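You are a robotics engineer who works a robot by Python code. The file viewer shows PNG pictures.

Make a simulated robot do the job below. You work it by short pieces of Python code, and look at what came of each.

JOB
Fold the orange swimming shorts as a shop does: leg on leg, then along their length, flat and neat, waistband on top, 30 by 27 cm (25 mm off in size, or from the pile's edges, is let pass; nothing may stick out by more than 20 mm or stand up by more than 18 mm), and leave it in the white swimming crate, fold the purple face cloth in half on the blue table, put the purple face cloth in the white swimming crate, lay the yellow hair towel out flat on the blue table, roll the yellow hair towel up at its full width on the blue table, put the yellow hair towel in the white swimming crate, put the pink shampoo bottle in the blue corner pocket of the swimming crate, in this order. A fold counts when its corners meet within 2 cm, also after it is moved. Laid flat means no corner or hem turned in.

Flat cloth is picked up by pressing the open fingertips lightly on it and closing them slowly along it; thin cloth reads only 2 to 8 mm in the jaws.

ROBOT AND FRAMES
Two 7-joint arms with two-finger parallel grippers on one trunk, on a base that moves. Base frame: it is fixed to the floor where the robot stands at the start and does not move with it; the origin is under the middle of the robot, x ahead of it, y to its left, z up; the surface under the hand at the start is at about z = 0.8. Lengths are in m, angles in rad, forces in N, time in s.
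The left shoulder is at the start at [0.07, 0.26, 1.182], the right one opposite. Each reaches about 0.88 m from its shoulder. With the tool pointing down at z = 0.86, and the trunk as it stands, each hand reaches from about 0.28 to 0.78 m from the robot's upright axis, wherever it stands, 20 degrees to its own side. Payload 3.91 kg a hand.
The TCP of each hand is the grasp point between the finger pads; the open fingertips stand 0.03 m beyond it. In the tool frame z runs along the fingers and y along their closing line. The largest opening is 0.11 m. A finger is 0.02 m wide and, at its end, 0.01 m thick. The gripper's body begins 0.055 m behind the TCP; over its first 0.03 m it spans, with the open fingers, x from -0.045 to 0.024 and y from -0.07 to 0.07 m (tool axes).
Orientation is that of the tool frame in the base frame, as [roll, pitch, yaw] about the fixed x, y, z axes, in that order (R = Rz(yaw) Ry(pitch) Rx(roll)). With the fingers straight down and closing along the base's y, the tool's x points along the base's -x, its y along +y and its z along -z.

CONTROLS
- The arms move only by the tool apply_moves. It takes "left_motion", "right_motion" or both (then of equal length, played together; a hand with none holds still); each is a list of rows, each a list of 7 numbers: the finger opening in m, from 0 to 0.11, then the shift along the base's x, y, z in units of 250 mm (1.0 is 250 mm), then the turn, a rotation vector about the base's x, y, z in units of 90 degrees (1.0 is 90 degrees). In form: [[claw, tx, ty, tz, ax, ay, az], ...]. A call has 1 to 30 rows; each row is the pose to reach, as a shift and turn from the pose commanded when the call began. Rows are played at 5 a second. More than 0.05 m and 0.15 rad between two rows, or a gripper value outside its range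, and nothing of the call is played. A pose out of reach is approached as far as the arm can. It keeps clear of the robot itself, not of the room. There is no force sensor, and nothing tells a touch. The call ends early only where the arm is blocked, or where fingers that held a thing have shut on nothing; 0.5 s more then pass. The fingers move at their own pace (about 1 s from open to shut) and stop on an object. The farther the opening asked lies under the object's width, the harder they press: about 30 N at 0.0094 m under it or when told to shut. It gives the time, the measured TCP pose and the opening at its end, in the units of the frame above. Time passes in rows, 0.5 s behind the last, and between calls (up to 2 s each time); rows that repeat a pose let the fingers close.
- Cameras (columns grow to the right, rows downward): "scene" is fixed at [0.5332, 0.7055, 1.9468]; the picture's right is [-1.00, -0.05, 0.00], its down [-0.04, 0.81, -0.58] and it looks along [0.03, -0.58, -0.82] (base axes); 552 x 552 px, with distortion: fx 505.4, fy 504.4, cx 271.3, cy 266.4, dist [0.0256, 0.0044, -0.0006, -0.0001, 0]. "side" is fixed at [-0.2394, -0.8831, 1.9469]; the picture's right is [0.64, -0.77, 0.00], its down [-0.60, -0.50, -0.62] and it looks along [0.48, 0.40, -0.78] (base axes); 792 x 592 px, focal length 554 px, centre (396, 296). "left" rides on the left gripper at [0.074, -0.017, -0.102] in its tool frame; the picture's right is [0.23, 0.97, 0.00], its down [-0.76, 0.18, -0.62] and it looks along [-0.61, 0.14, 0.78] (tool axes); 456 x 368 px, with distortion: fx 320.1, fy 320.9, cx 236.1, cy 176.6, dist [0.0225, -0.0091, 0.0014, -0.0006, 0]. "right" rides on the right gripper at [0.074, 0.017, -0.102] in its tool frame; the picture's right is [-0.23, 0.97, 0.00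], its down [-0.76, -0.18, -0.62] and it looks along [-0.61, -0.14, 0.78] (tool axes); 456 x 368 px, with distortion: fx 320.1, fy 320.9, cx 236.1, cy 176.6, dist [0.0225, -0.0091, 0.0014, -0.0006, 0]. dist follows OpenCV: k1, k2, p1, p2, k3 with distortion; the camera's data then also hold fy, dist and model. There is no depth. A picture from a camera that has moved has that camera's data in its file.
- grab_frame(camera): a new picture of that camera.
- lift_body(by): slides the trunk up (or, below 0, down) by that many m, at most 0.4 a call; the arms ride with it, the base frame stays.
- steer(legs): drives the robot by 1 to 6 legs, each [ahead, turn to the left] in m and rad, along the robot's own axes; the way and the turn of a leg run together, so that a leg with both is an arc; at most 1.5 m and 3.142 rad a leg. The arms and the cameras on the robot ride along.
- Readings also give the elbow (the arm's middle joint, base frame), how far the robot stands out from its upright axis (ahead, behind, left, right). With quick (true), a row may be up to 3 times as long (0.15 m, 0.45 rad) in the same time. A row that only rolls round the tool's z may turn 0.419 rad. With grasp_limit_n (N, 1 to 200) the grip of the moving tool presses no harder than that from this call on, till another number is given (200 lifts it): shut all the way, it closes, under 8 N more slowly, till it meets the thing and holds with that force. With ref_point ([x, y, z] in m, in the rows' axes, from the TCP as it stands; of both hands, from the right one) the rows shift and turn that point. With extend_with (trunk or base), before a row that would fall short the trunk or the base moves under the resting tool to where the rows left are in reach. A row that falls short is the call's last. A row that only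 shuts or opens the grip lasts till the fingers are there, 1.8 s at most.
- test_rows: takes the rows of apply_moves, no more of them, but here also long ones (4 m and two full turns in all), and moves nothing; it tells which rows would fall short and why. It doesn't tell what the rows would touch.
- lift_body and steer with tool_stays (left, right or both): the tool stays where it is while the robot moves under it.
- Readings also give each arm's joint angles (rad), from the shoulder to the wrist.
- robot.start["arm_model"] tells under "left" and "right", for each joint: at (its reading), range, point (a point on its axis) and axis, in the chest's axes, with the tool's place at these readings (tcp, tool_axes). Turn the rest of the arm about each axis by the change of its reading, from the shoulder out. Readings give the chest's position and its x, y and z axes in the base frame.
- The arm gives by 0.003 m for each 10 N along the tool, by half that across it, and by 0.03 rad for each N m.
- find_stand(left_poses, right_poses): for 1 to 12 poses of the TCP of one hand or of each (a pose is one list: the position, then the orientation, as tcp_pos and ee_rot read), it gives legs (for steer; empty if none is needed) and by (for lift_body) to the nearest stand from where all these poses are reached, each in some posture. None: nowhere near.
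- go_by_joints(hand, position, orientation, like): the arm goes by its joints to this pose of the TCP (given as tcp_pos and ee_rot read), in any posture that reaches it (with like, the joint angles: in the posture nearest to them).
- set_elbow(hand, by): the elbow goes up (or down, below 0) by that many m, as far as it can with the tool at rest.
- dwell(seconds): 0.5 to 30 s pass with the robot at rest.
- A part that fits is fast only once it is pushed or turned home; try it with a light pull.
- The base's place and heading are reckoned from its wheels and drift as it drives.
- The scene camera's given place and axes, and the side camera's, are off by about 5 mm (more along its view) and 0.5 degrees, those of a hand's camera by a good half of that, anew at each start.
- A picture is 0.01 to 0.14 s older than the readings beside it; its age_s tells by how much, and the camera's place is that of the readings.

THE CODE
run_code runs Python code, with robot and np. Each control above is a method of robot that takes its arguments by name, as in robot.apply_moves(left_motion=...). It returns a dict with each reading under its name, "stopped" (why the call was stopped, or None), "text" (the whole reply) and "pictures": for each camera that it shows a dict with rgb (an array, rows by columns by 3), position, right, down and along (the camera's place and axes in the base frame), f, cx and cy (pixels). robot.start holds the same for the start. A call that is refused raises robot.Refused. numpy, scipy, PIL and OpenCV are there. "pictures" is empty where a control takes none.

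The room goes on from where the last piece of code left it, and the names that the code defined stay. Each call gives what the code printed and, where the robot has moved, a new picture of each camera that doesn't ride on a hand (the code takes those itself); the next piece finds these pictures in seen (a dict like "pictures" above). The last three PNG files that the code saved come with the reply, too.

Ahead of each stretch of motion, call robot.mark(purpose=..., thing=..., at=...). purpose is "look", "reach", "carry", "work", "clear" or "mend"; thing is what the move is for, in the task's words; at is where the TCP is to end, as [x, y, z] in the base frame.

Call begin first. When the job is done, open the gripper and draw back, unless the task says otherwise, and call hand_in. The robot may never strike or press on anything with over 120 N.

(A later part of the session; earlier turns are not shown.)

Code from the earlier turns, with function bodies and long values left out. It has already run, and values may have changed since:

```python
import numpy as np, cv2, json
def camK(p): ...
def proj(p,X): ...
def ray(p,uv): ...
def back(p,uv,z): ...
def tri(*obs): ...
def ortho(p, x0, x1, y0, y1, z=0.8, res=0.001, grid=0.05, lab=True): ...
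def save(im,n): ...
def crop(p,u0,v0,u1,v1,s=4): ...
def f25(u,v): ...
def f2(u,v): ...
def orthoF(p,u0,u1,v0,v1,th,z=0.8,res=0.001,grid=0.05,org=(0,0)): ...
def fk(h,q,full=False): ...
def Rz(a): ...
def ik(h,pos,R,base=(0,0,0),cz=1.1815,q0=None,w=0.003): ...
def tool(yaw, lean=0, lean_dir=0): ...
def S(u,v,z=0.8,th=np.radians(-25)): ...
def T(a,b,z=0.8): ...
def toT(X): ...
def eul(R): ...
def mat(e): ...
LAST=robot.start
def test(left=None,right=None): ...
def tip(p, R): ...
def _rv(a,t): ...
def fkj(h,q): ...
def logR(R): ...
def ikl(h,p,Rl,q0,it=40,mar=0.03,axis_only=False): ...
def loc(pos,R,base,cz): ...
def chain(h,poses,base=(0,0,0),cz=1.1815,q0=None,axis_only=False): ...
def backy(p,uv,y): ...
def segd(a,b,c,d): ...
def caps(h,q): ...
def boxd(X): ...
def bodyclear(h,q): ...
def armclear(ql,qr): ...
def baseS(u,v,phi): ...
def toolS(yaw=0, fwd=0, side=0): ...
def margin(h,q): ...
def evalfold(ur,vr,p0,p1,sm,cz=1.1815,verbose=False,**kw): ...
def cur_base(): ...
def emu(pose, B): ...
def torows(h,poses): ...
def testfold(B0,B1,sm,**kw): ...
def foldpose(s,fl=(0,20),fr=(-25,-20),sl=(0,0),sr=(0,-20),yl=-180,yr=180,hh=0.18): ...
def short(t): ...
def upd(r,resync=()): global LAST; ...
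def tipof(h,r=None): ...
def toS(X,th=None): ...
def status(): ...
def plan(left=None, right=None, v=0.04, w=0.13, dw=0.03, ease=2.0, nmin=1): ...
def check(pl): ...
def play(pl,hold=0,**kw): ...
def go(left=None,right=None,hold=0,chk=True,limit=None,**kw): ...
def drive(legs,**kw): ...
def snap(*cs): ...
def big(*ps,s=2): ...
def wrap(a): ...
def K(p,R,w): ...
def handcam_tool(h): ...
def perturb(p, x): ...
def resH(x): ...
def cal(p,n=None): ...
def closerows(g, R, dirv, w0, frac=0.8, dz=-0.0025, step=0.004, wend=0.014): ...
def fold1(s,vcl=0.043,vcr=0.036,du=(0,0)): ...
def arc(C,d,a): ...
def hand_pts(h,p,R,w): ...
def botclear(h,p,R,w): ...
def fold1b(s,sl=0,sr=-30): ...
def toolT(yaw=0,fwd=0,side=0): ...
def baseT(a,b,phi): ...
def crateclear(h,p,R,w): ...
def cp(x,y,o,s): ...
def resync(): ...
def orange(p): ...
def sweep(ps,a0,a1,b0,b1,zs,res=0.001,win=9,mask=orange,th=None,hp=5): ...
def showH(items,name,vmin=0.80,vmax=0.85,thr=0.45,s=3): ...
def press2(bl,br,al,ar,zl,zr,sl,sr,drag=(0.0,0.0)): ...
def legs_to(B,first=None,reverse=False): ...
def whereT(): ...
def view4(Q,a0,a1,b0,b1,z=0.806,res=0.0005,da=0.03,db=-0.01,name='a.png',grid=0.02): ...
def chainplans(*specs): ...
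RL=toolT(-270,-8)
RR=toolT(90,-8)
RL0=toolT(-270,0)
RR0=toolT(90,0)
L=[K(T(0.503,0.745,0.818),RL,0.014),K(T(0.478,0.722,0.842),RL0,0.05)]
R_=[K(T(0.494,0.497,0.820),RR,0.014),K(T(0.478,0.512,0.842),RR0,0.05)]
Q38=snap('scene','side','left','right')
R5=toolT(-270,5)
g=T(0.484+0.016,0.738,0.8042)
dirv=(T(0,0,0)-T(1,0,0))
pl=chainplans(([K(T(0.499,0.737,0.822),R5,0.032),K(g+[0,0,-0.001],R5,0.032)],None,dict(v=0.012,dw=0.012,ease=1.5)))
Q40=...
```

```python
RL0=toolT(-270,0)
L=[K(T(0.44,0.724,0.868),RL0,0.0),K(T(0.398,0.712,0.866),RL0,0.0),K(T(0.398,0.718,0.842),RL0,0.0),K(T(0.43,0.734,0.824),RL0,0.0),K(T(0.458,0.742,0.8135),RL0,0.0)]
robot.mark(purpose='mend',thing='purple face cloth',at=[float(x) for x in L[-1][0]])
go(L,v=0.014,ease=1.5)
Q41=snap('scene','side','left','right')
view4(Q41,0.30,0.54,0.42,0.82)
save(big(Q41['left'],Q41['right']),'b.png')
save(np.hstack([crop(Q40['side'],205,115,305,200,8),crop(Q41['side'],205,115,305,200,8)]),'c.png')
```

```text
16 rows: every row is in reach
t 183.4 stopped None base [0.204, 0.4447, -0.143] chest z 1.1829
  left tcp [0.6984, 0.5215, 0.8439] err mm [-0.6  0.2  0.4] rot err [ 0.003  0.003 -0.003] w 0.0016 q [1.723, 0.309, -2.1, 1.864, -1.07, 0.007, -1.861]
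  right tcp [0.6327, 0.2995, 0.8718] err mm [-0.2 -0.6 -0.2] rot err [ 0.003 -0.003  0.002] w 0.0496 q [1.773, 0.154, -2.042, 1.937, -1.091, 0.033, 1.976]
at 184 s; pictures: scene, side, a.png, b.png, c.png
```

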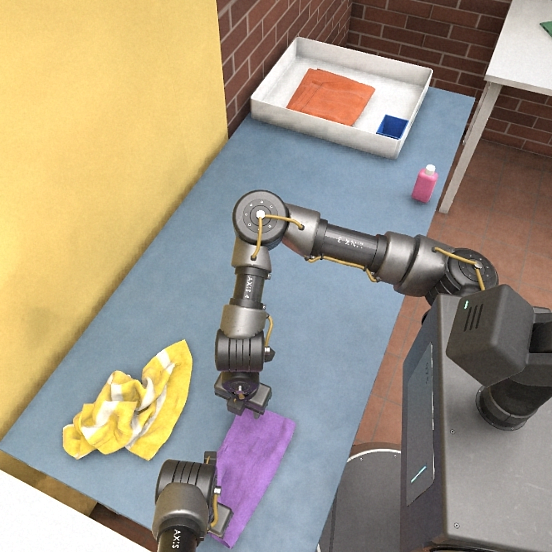

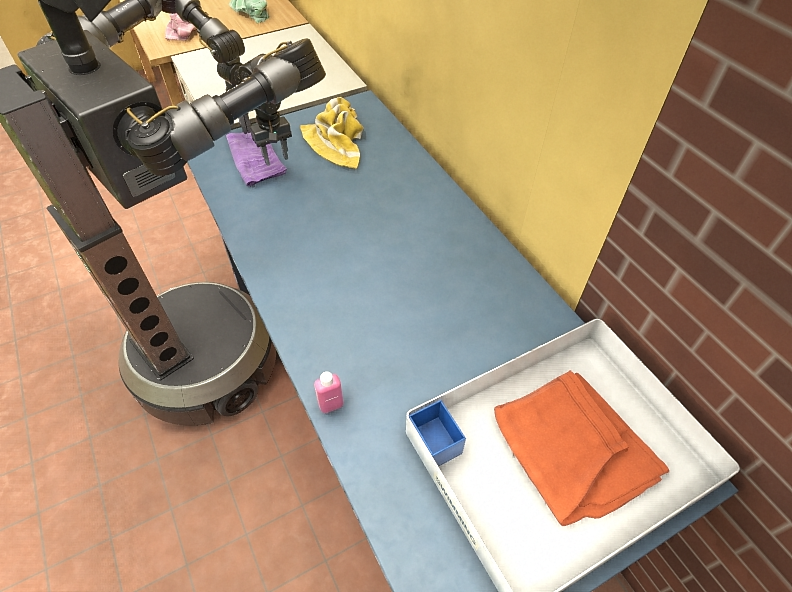

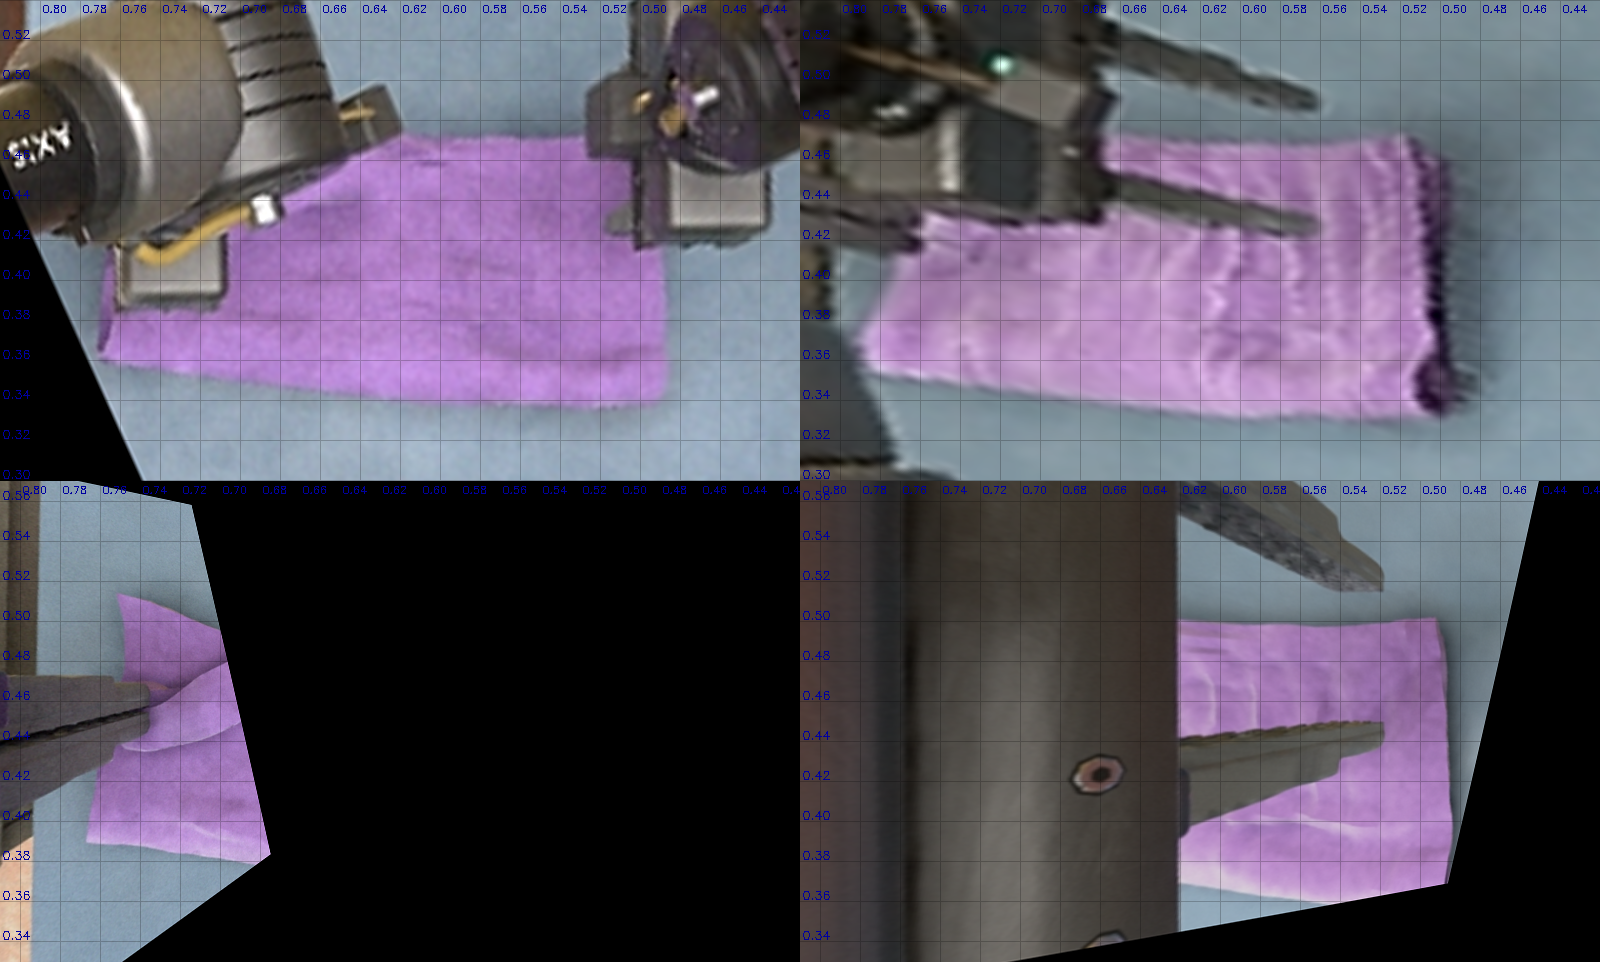

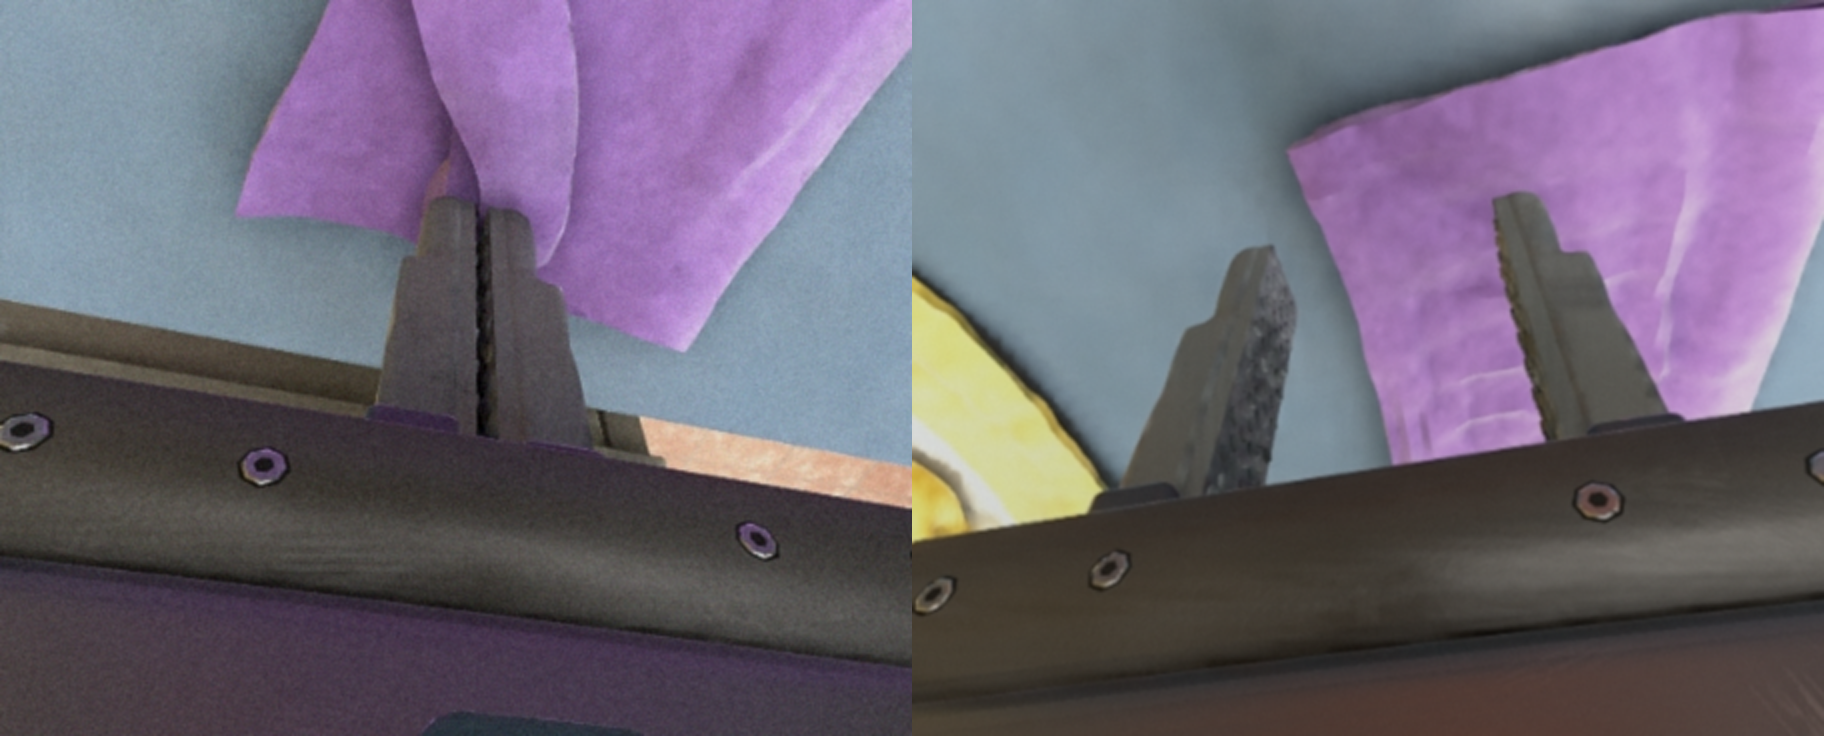

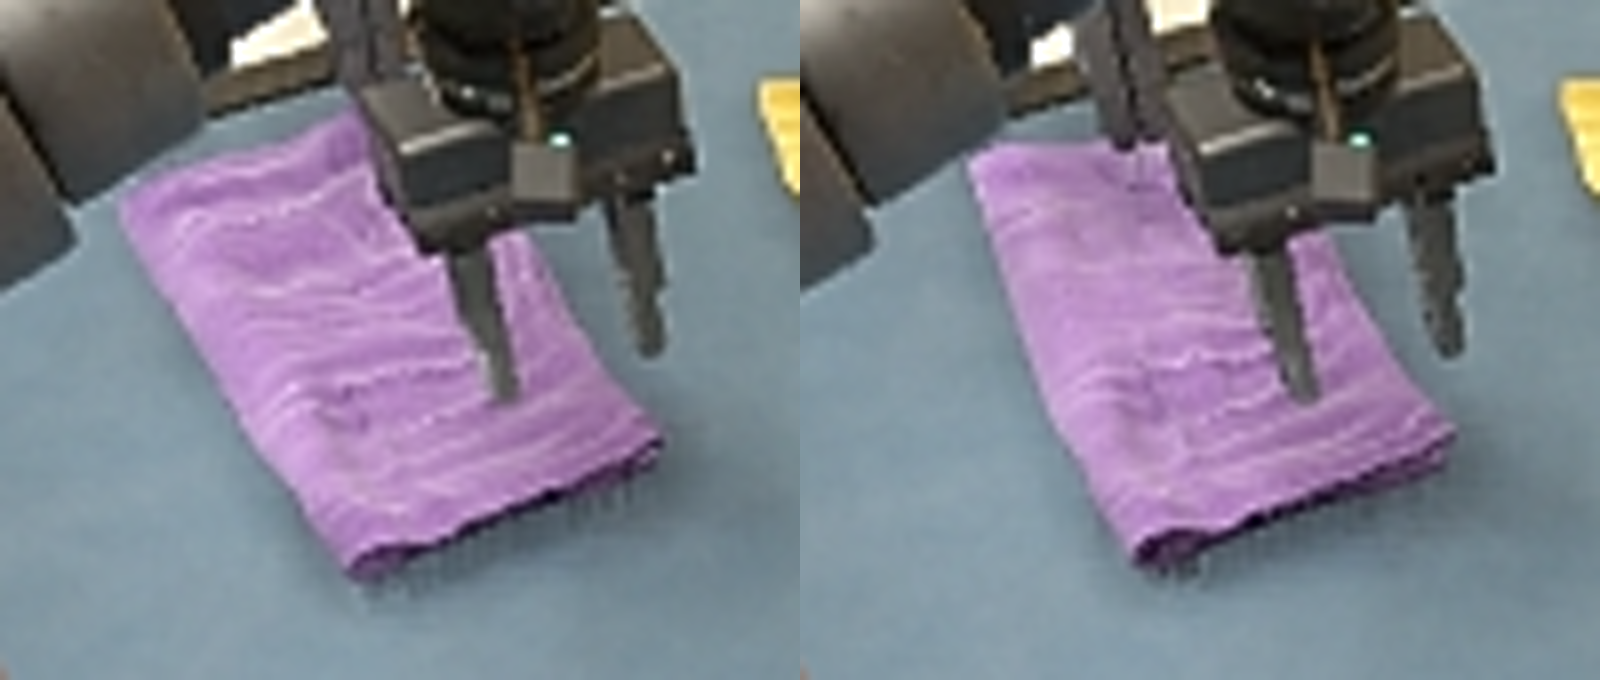

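```python
L=[K(T(0.461,0.740,0.84),RL0,0.0),K(T(0.478,0.735,0.878),RL0,0.0)]
robot.mark(purpose='mend',thing='purple face cloth',at=[float(x) for x in L[-1][0]])
go(L,v=0.014,ease=1.5)
Q42=snap('scene','side','left','right')
view4(Q42,0.30,0.54,0.42,0.82)
save(big(Q42['left'],Q42['right']),'b.png')
save(np.hstack([crop(Q41['side'],205,105,305,200,8),crop(Q42['side'],205,105,305,200,8)]),'c.png')
```

```text
7 rows: every row is in reach
STOPPED t: 185.3
left_tcp_pos: [0.7069, 0.5129, 0.8916]
left_ee_rot: [-3.142, 0.002, -1.951]
left_width: 0.0
left_joint angles: [1.824, 0.3, -2.068, 1.876, -1.101, 0.11, -1.838]
left_elbow: [0.68, 0.724, 1.26]
right_tcp_pos: [0.6328, 0.2994, 0.8718]
right_ee_rot: [3.142, 0.004, -1.946]
right_width: 0.0496
right_joint angles: [1.775, 0.155, -2.04, 1.937, -1.091, 0.037, 1.977]
right_elbow: [0.601, 0.092, 1.245]
left joints allow a turn about the tool's z of: [1.222, -4.887]
trunk travel left (down, up): [-0.692, 0.248]
robot x, y, heading: [0.204, 0.4447, -0.143]
stands out: [0.55, 0.28, 0.42, 0.36]
chest position: [0.2036, 0.4427, 1.1817]
chest axes: [[0.9898, -0.1424, -0.0001], [0.1424, 0.9898, 0.0001], [0.0001, -0.0001, 1.0]]
stopped in row 5 (left hand): the held thing left the tool; the commanded pose is now the measured one
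t 185.3 stopped stopped in row 5 (left hand): the held thing left the tool; the commanded pose is now the measured one base [0.204, 0.4447, -0.143] chest z 1.1817
  left tcp [0.7069, 0.5129, 0.8916] err mm [ -8.1   5.5 -16.4] rot err [ 0.002 -0.    -0.003] w 0.0 q [1.824, 0.3, -2.068, 1.876, -1.101, 0.11, -1.838]
  right tcp [0.6328, 0.2994, 0.8718] err mm [-0.1 -0.7 -0.2] rot err [ 0.004 -0.002  0.002] w 0.0496 q [1.775, 0.155, -2.04, 1.937, -1.091, 0.037, 1.977]
at 185 s; pictures: scene, side, a.png, b.png, c.png
```

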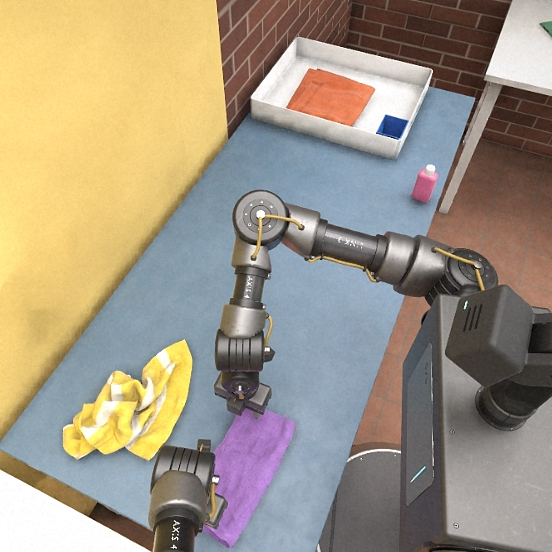

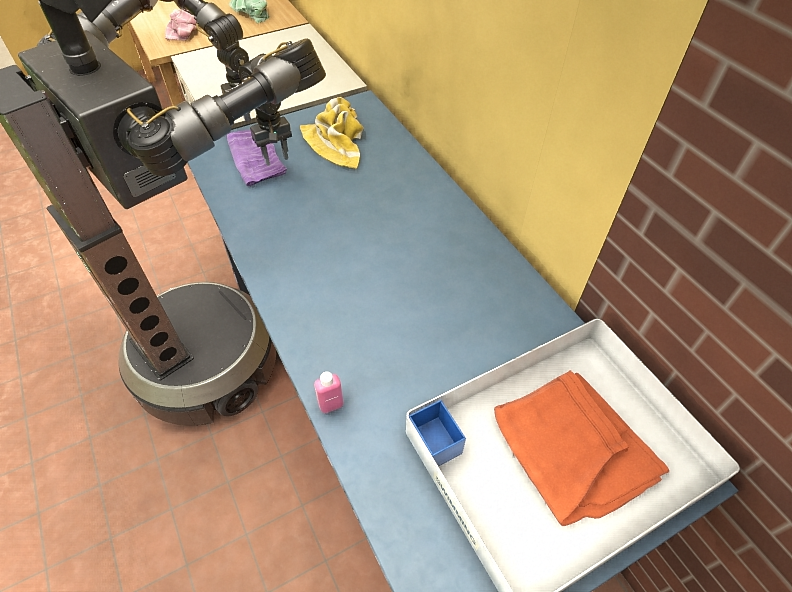

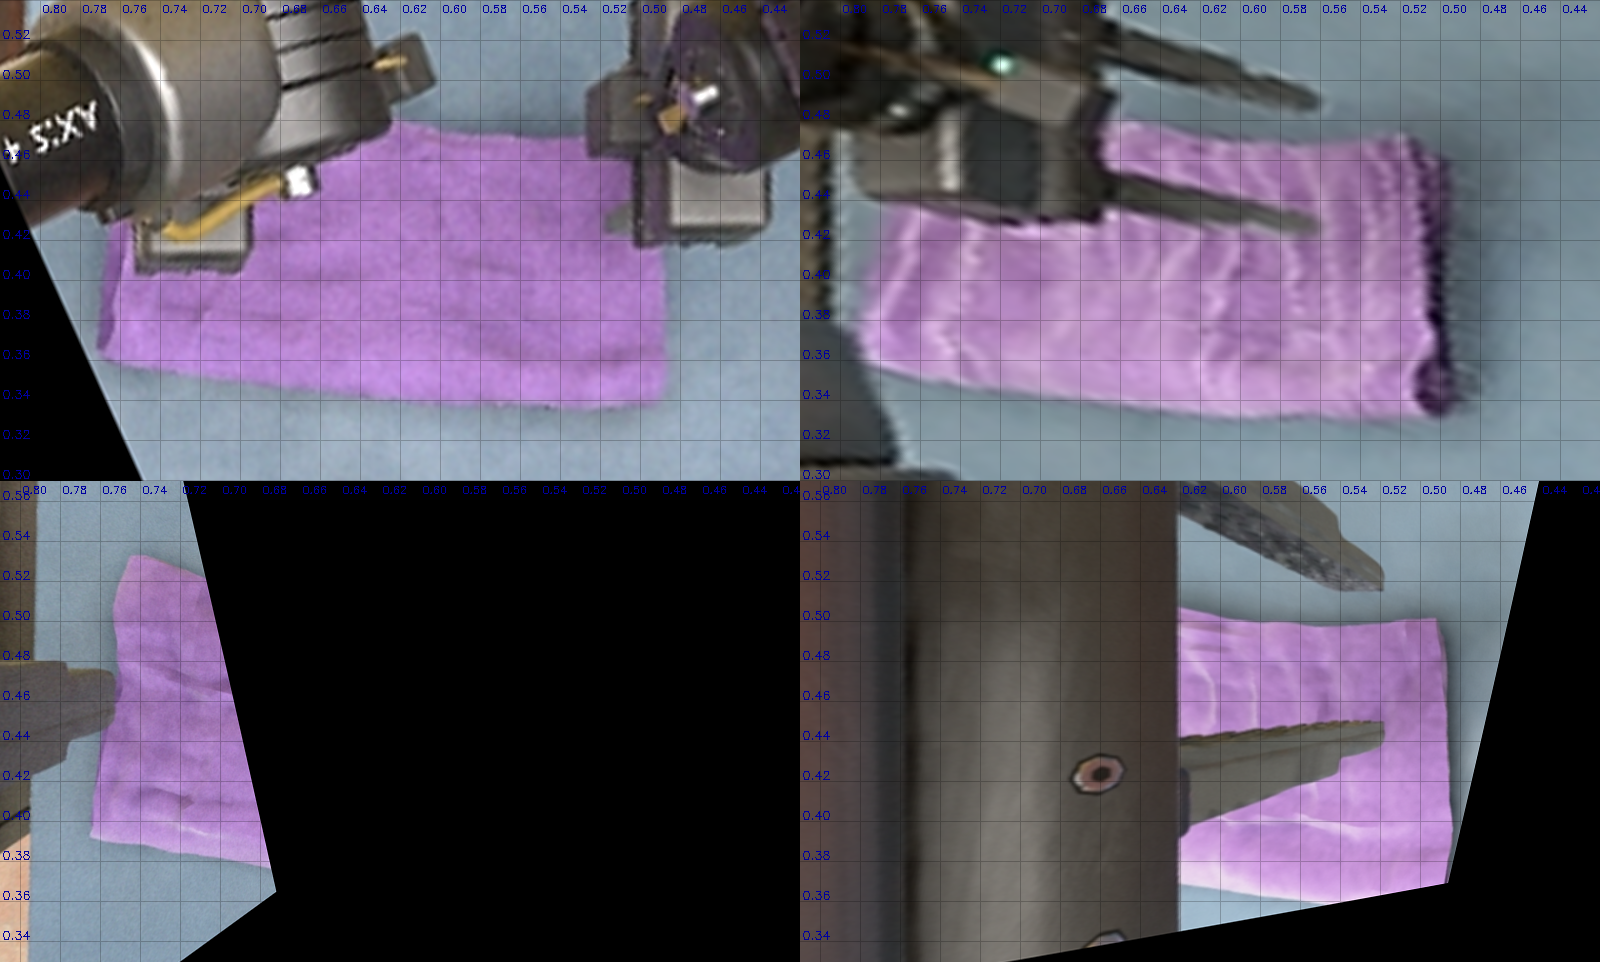

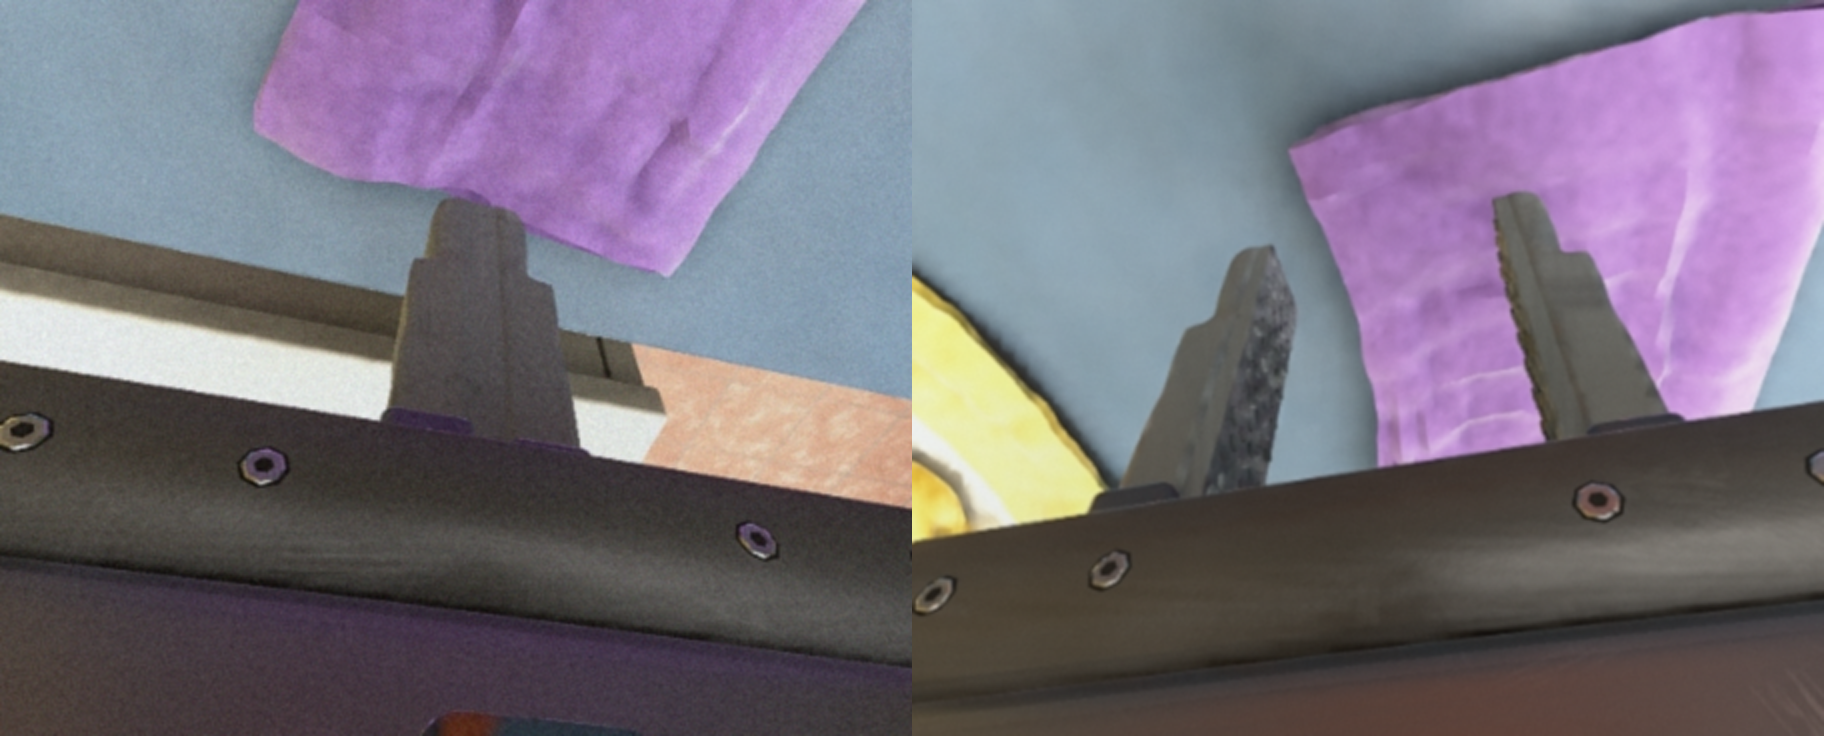

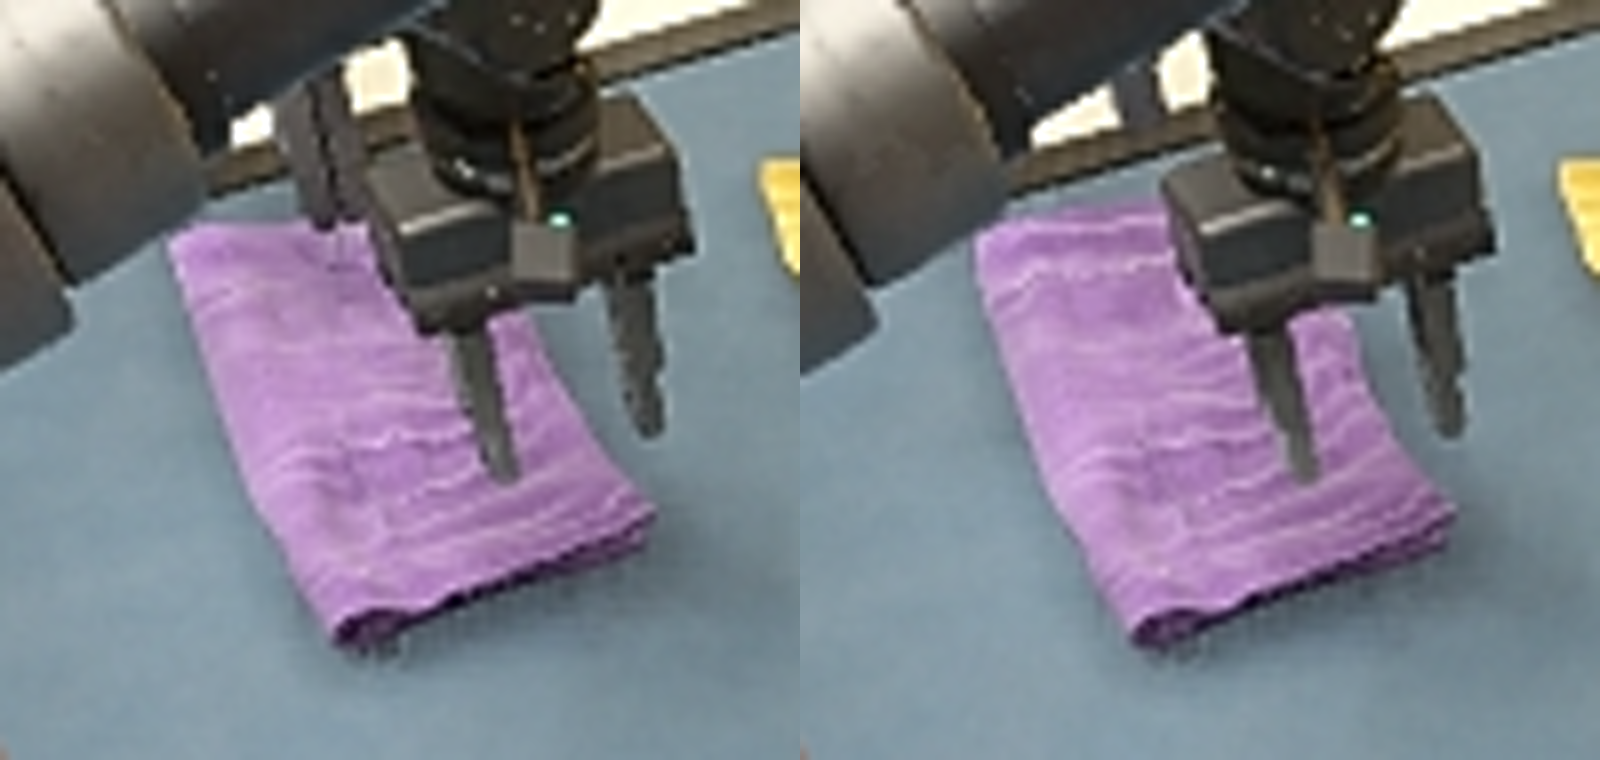

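```python
def toolY(yaw,fwd,rot,side=0): return Rz(np.radians(rot))@toolT(yaw,fwd,side)
u=np.array([np.cos(np.radians(9)),-np.sin(np.radians(9))]); E=np.array([0.528,0.720])
def PL(s,z): q=E+u*s; return T(q[0],q[1],z)
w=0.033; R13=toolY(-270,13,-9); RRp=toolT(90,5.5)
pl=chainplans(([K(PL(0.008-w/2,0.835),R13,w),K(PL(0.007-w/2,0.8075),R13,w)],[K(T(0.4835,0.513,0.825),RRp,0.045),K(T(0.4835,0.513,0.8008),RRp,0.045)],dict(v=0.014,dw=0.015,ease=1.5)),
              ([K(PL(-0.021-w/2,0.8073),R13,w)],[K(T(0.4835,0.513,0.8006),RRp,0.045)],dict(v=0.006,ease=1)))
if check(pl):
    robot.mark(purpose='mend',thing='purple face cloth',at=[float(x) for x in pl['left'][-1][0]])
    play(pl)
    Q43=snap('scene','side','left','right')
    view4(Q43,0.30,0.54,0.42,0.82)
    save(big(Q43['left'],Q43['right']),'b.png')
```

```text
15 rows: every row is in reach
t 189.4 stopped None base [0.204, 0.4447, -0.143] chest z 1.1817
  left tcp [0.729, 0.4906, 0.8371] err mm [-0.5 -0.1  0.6] rot err [-0.003 -0.002  0.004] w 0.0334 q [1.705, 0.105, -2.173, 1.459, -1.127, 0.38, -2.196]
  right tcp [0.6413, 0.2974, 0.8332] err mm [ 0.2 -0.5  2.7] rot err [0.001 0.001 0.002] w 0.0466 q [1.681, 0.161, -2.068, 1.791, -1.054, 0.101, 1.838]
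at 189 s; pictures: scene, side, a.png, b.png
```

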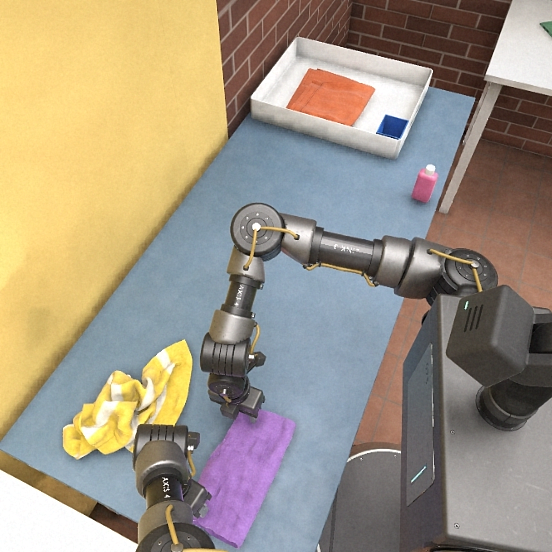

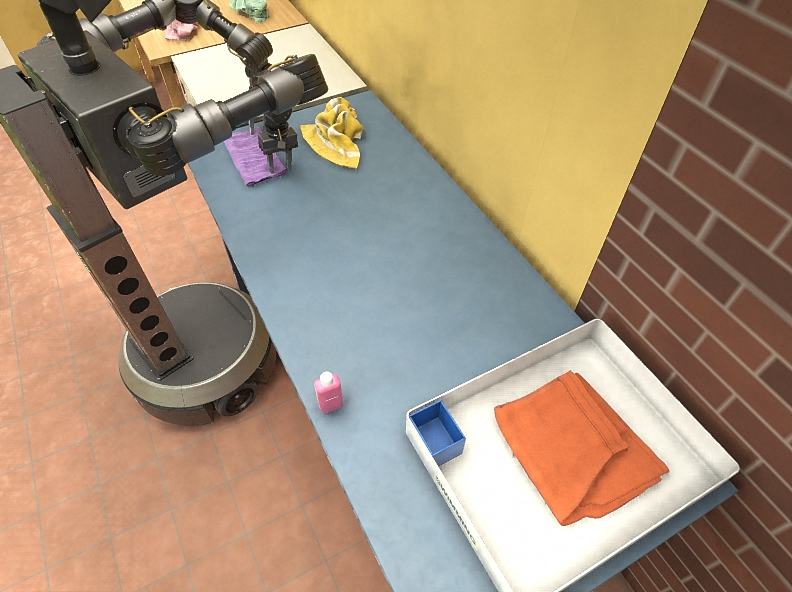

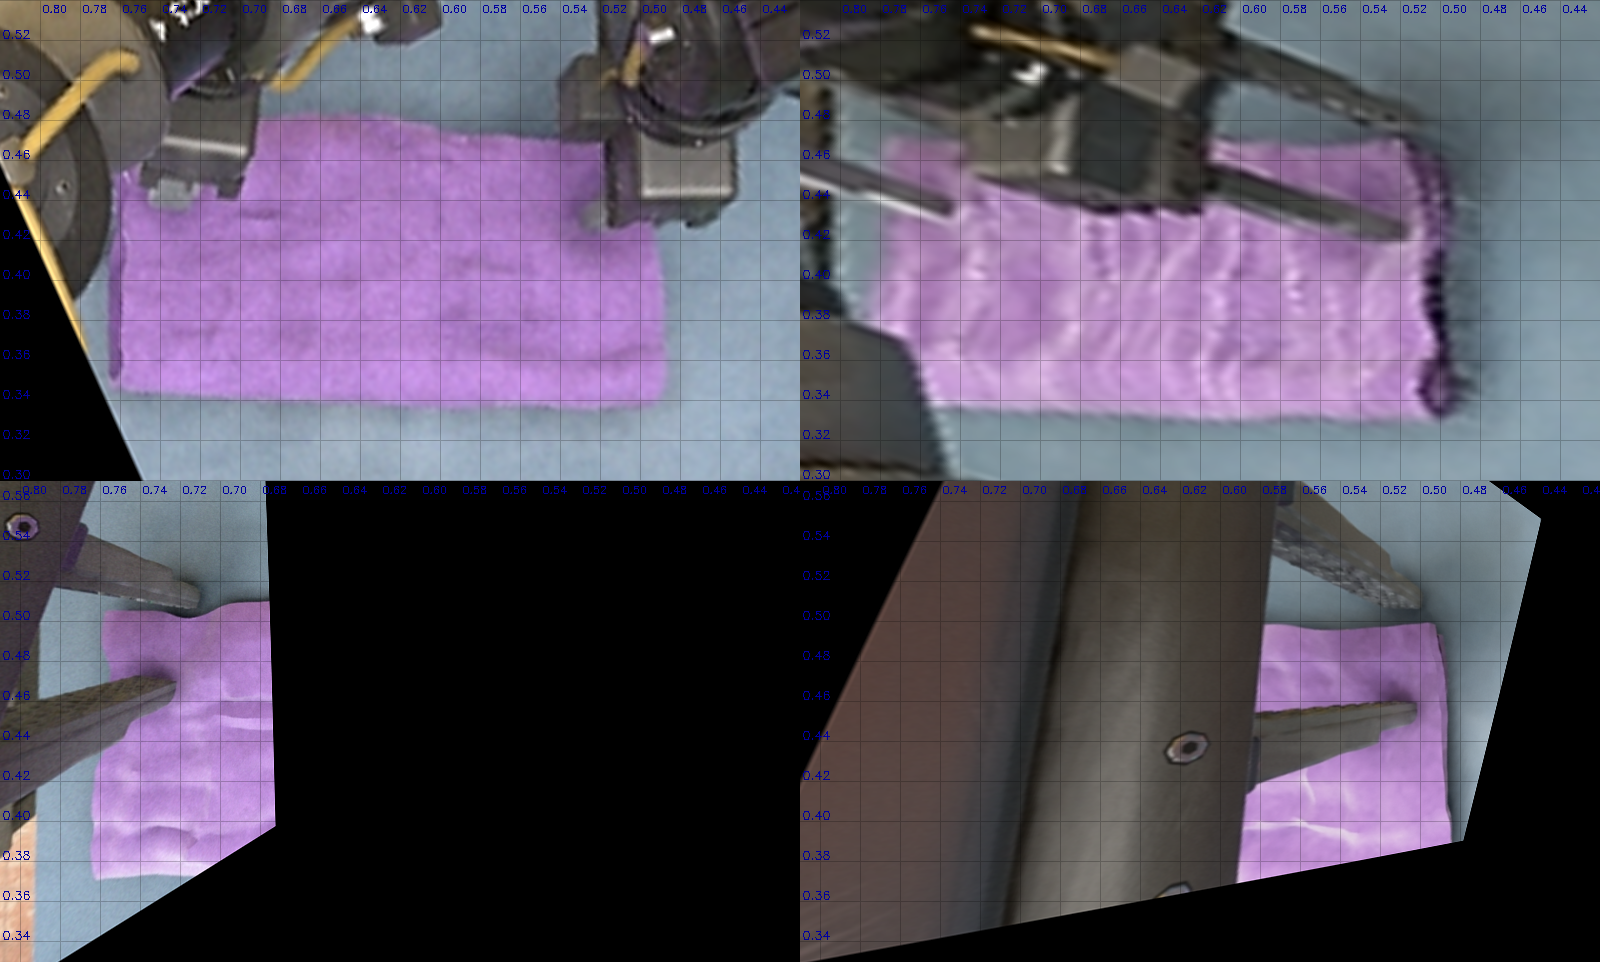

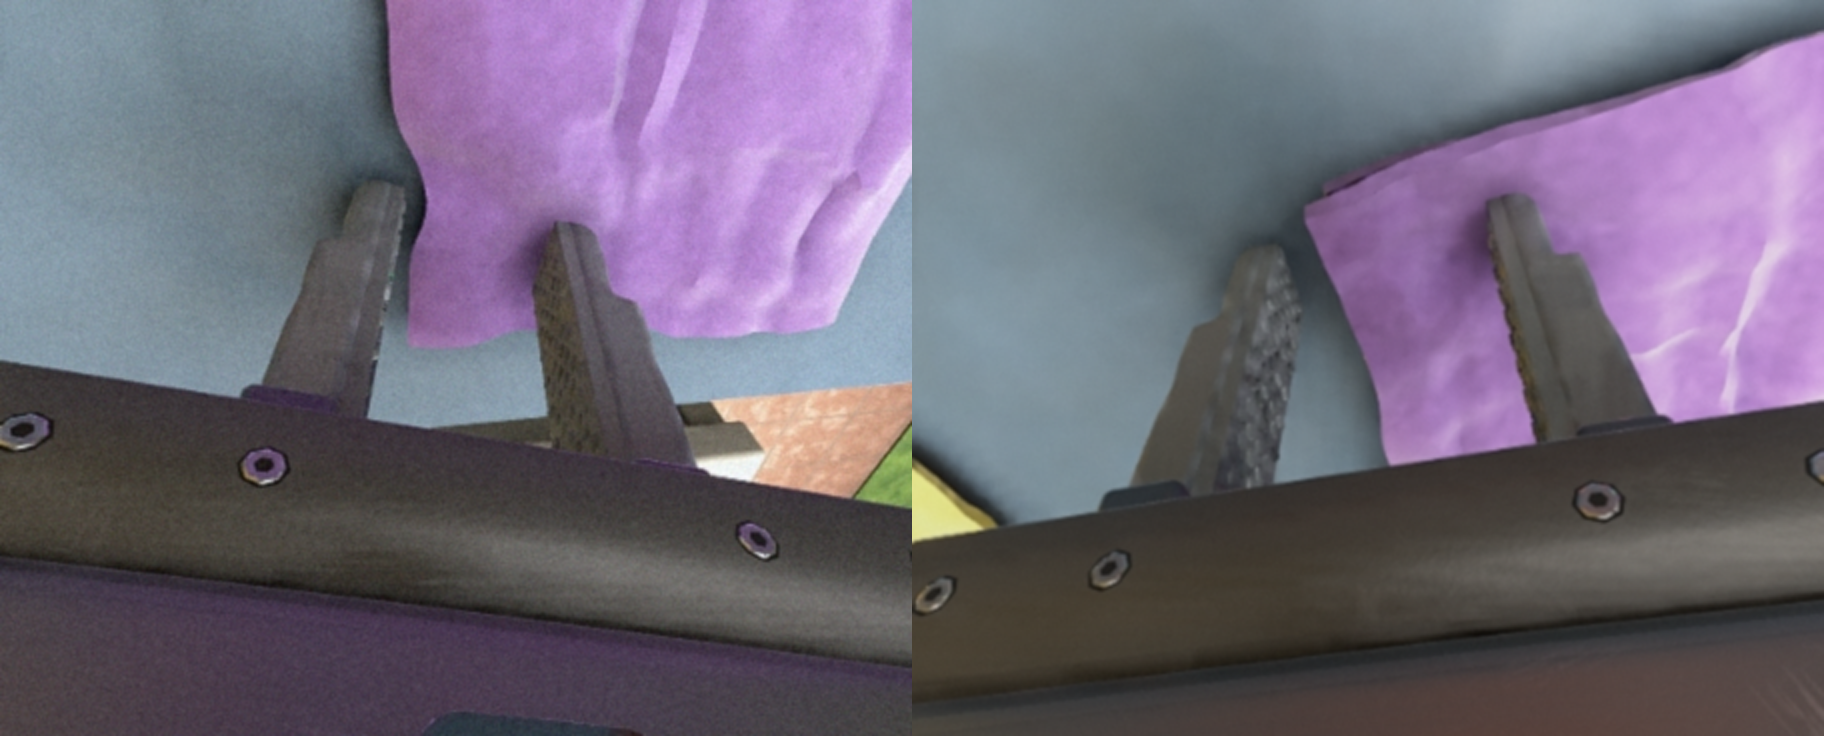

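```python
L=[K(PL(-0.0205-w/2,0.822),R13,w),K(T(0.522,0.716,0.838),toolT(-270,12),0.045)]
R_=[K(T(0.4835,0.513,0.815),RRp,0.045),K(T(0.487,0.515,0.832),RRp,0.045)]
robot.mark(purpose='clear',thing='purple face cloth',at=[float(x) for x in L[-1][0]])
go(L,R_,v=0.012,ease=1.5)
Q44=snap('scene','side','left','right')
view4(Q44,0.30,0.54,0.42,0.82)
save(big(Q44['left'],Q44['right']),'b.png')
save(crop(Q44['scene'],175,485,255,552,12),'c.png')
```

```text
6 rows: every row is in reach
t 191.1 stopped None base [0.204, 0.4447, -0.143] chest z 1.1817
  left tcp [0.755, 0.4713, 0.8673] err mm [ 0.3  0.  -0. ] rot err [0.004 0.006 0.002] w 0.0444 q [1.737, 0.066, -2.145, 1.33, -1.175, 0.475, -2.126]
  right tcp [0.6449, 0.2978, 0.8612] err mm [-0.2 -0.7 -0.7] rot err [-0.001 -0.001  0.002] w 0.0466 q [1.731, 0.171, -2.033, 1.817, -1.086, 0.143, 1.857]
at 191 s; pictures: scene, side, a.png, b.png, c.png
```

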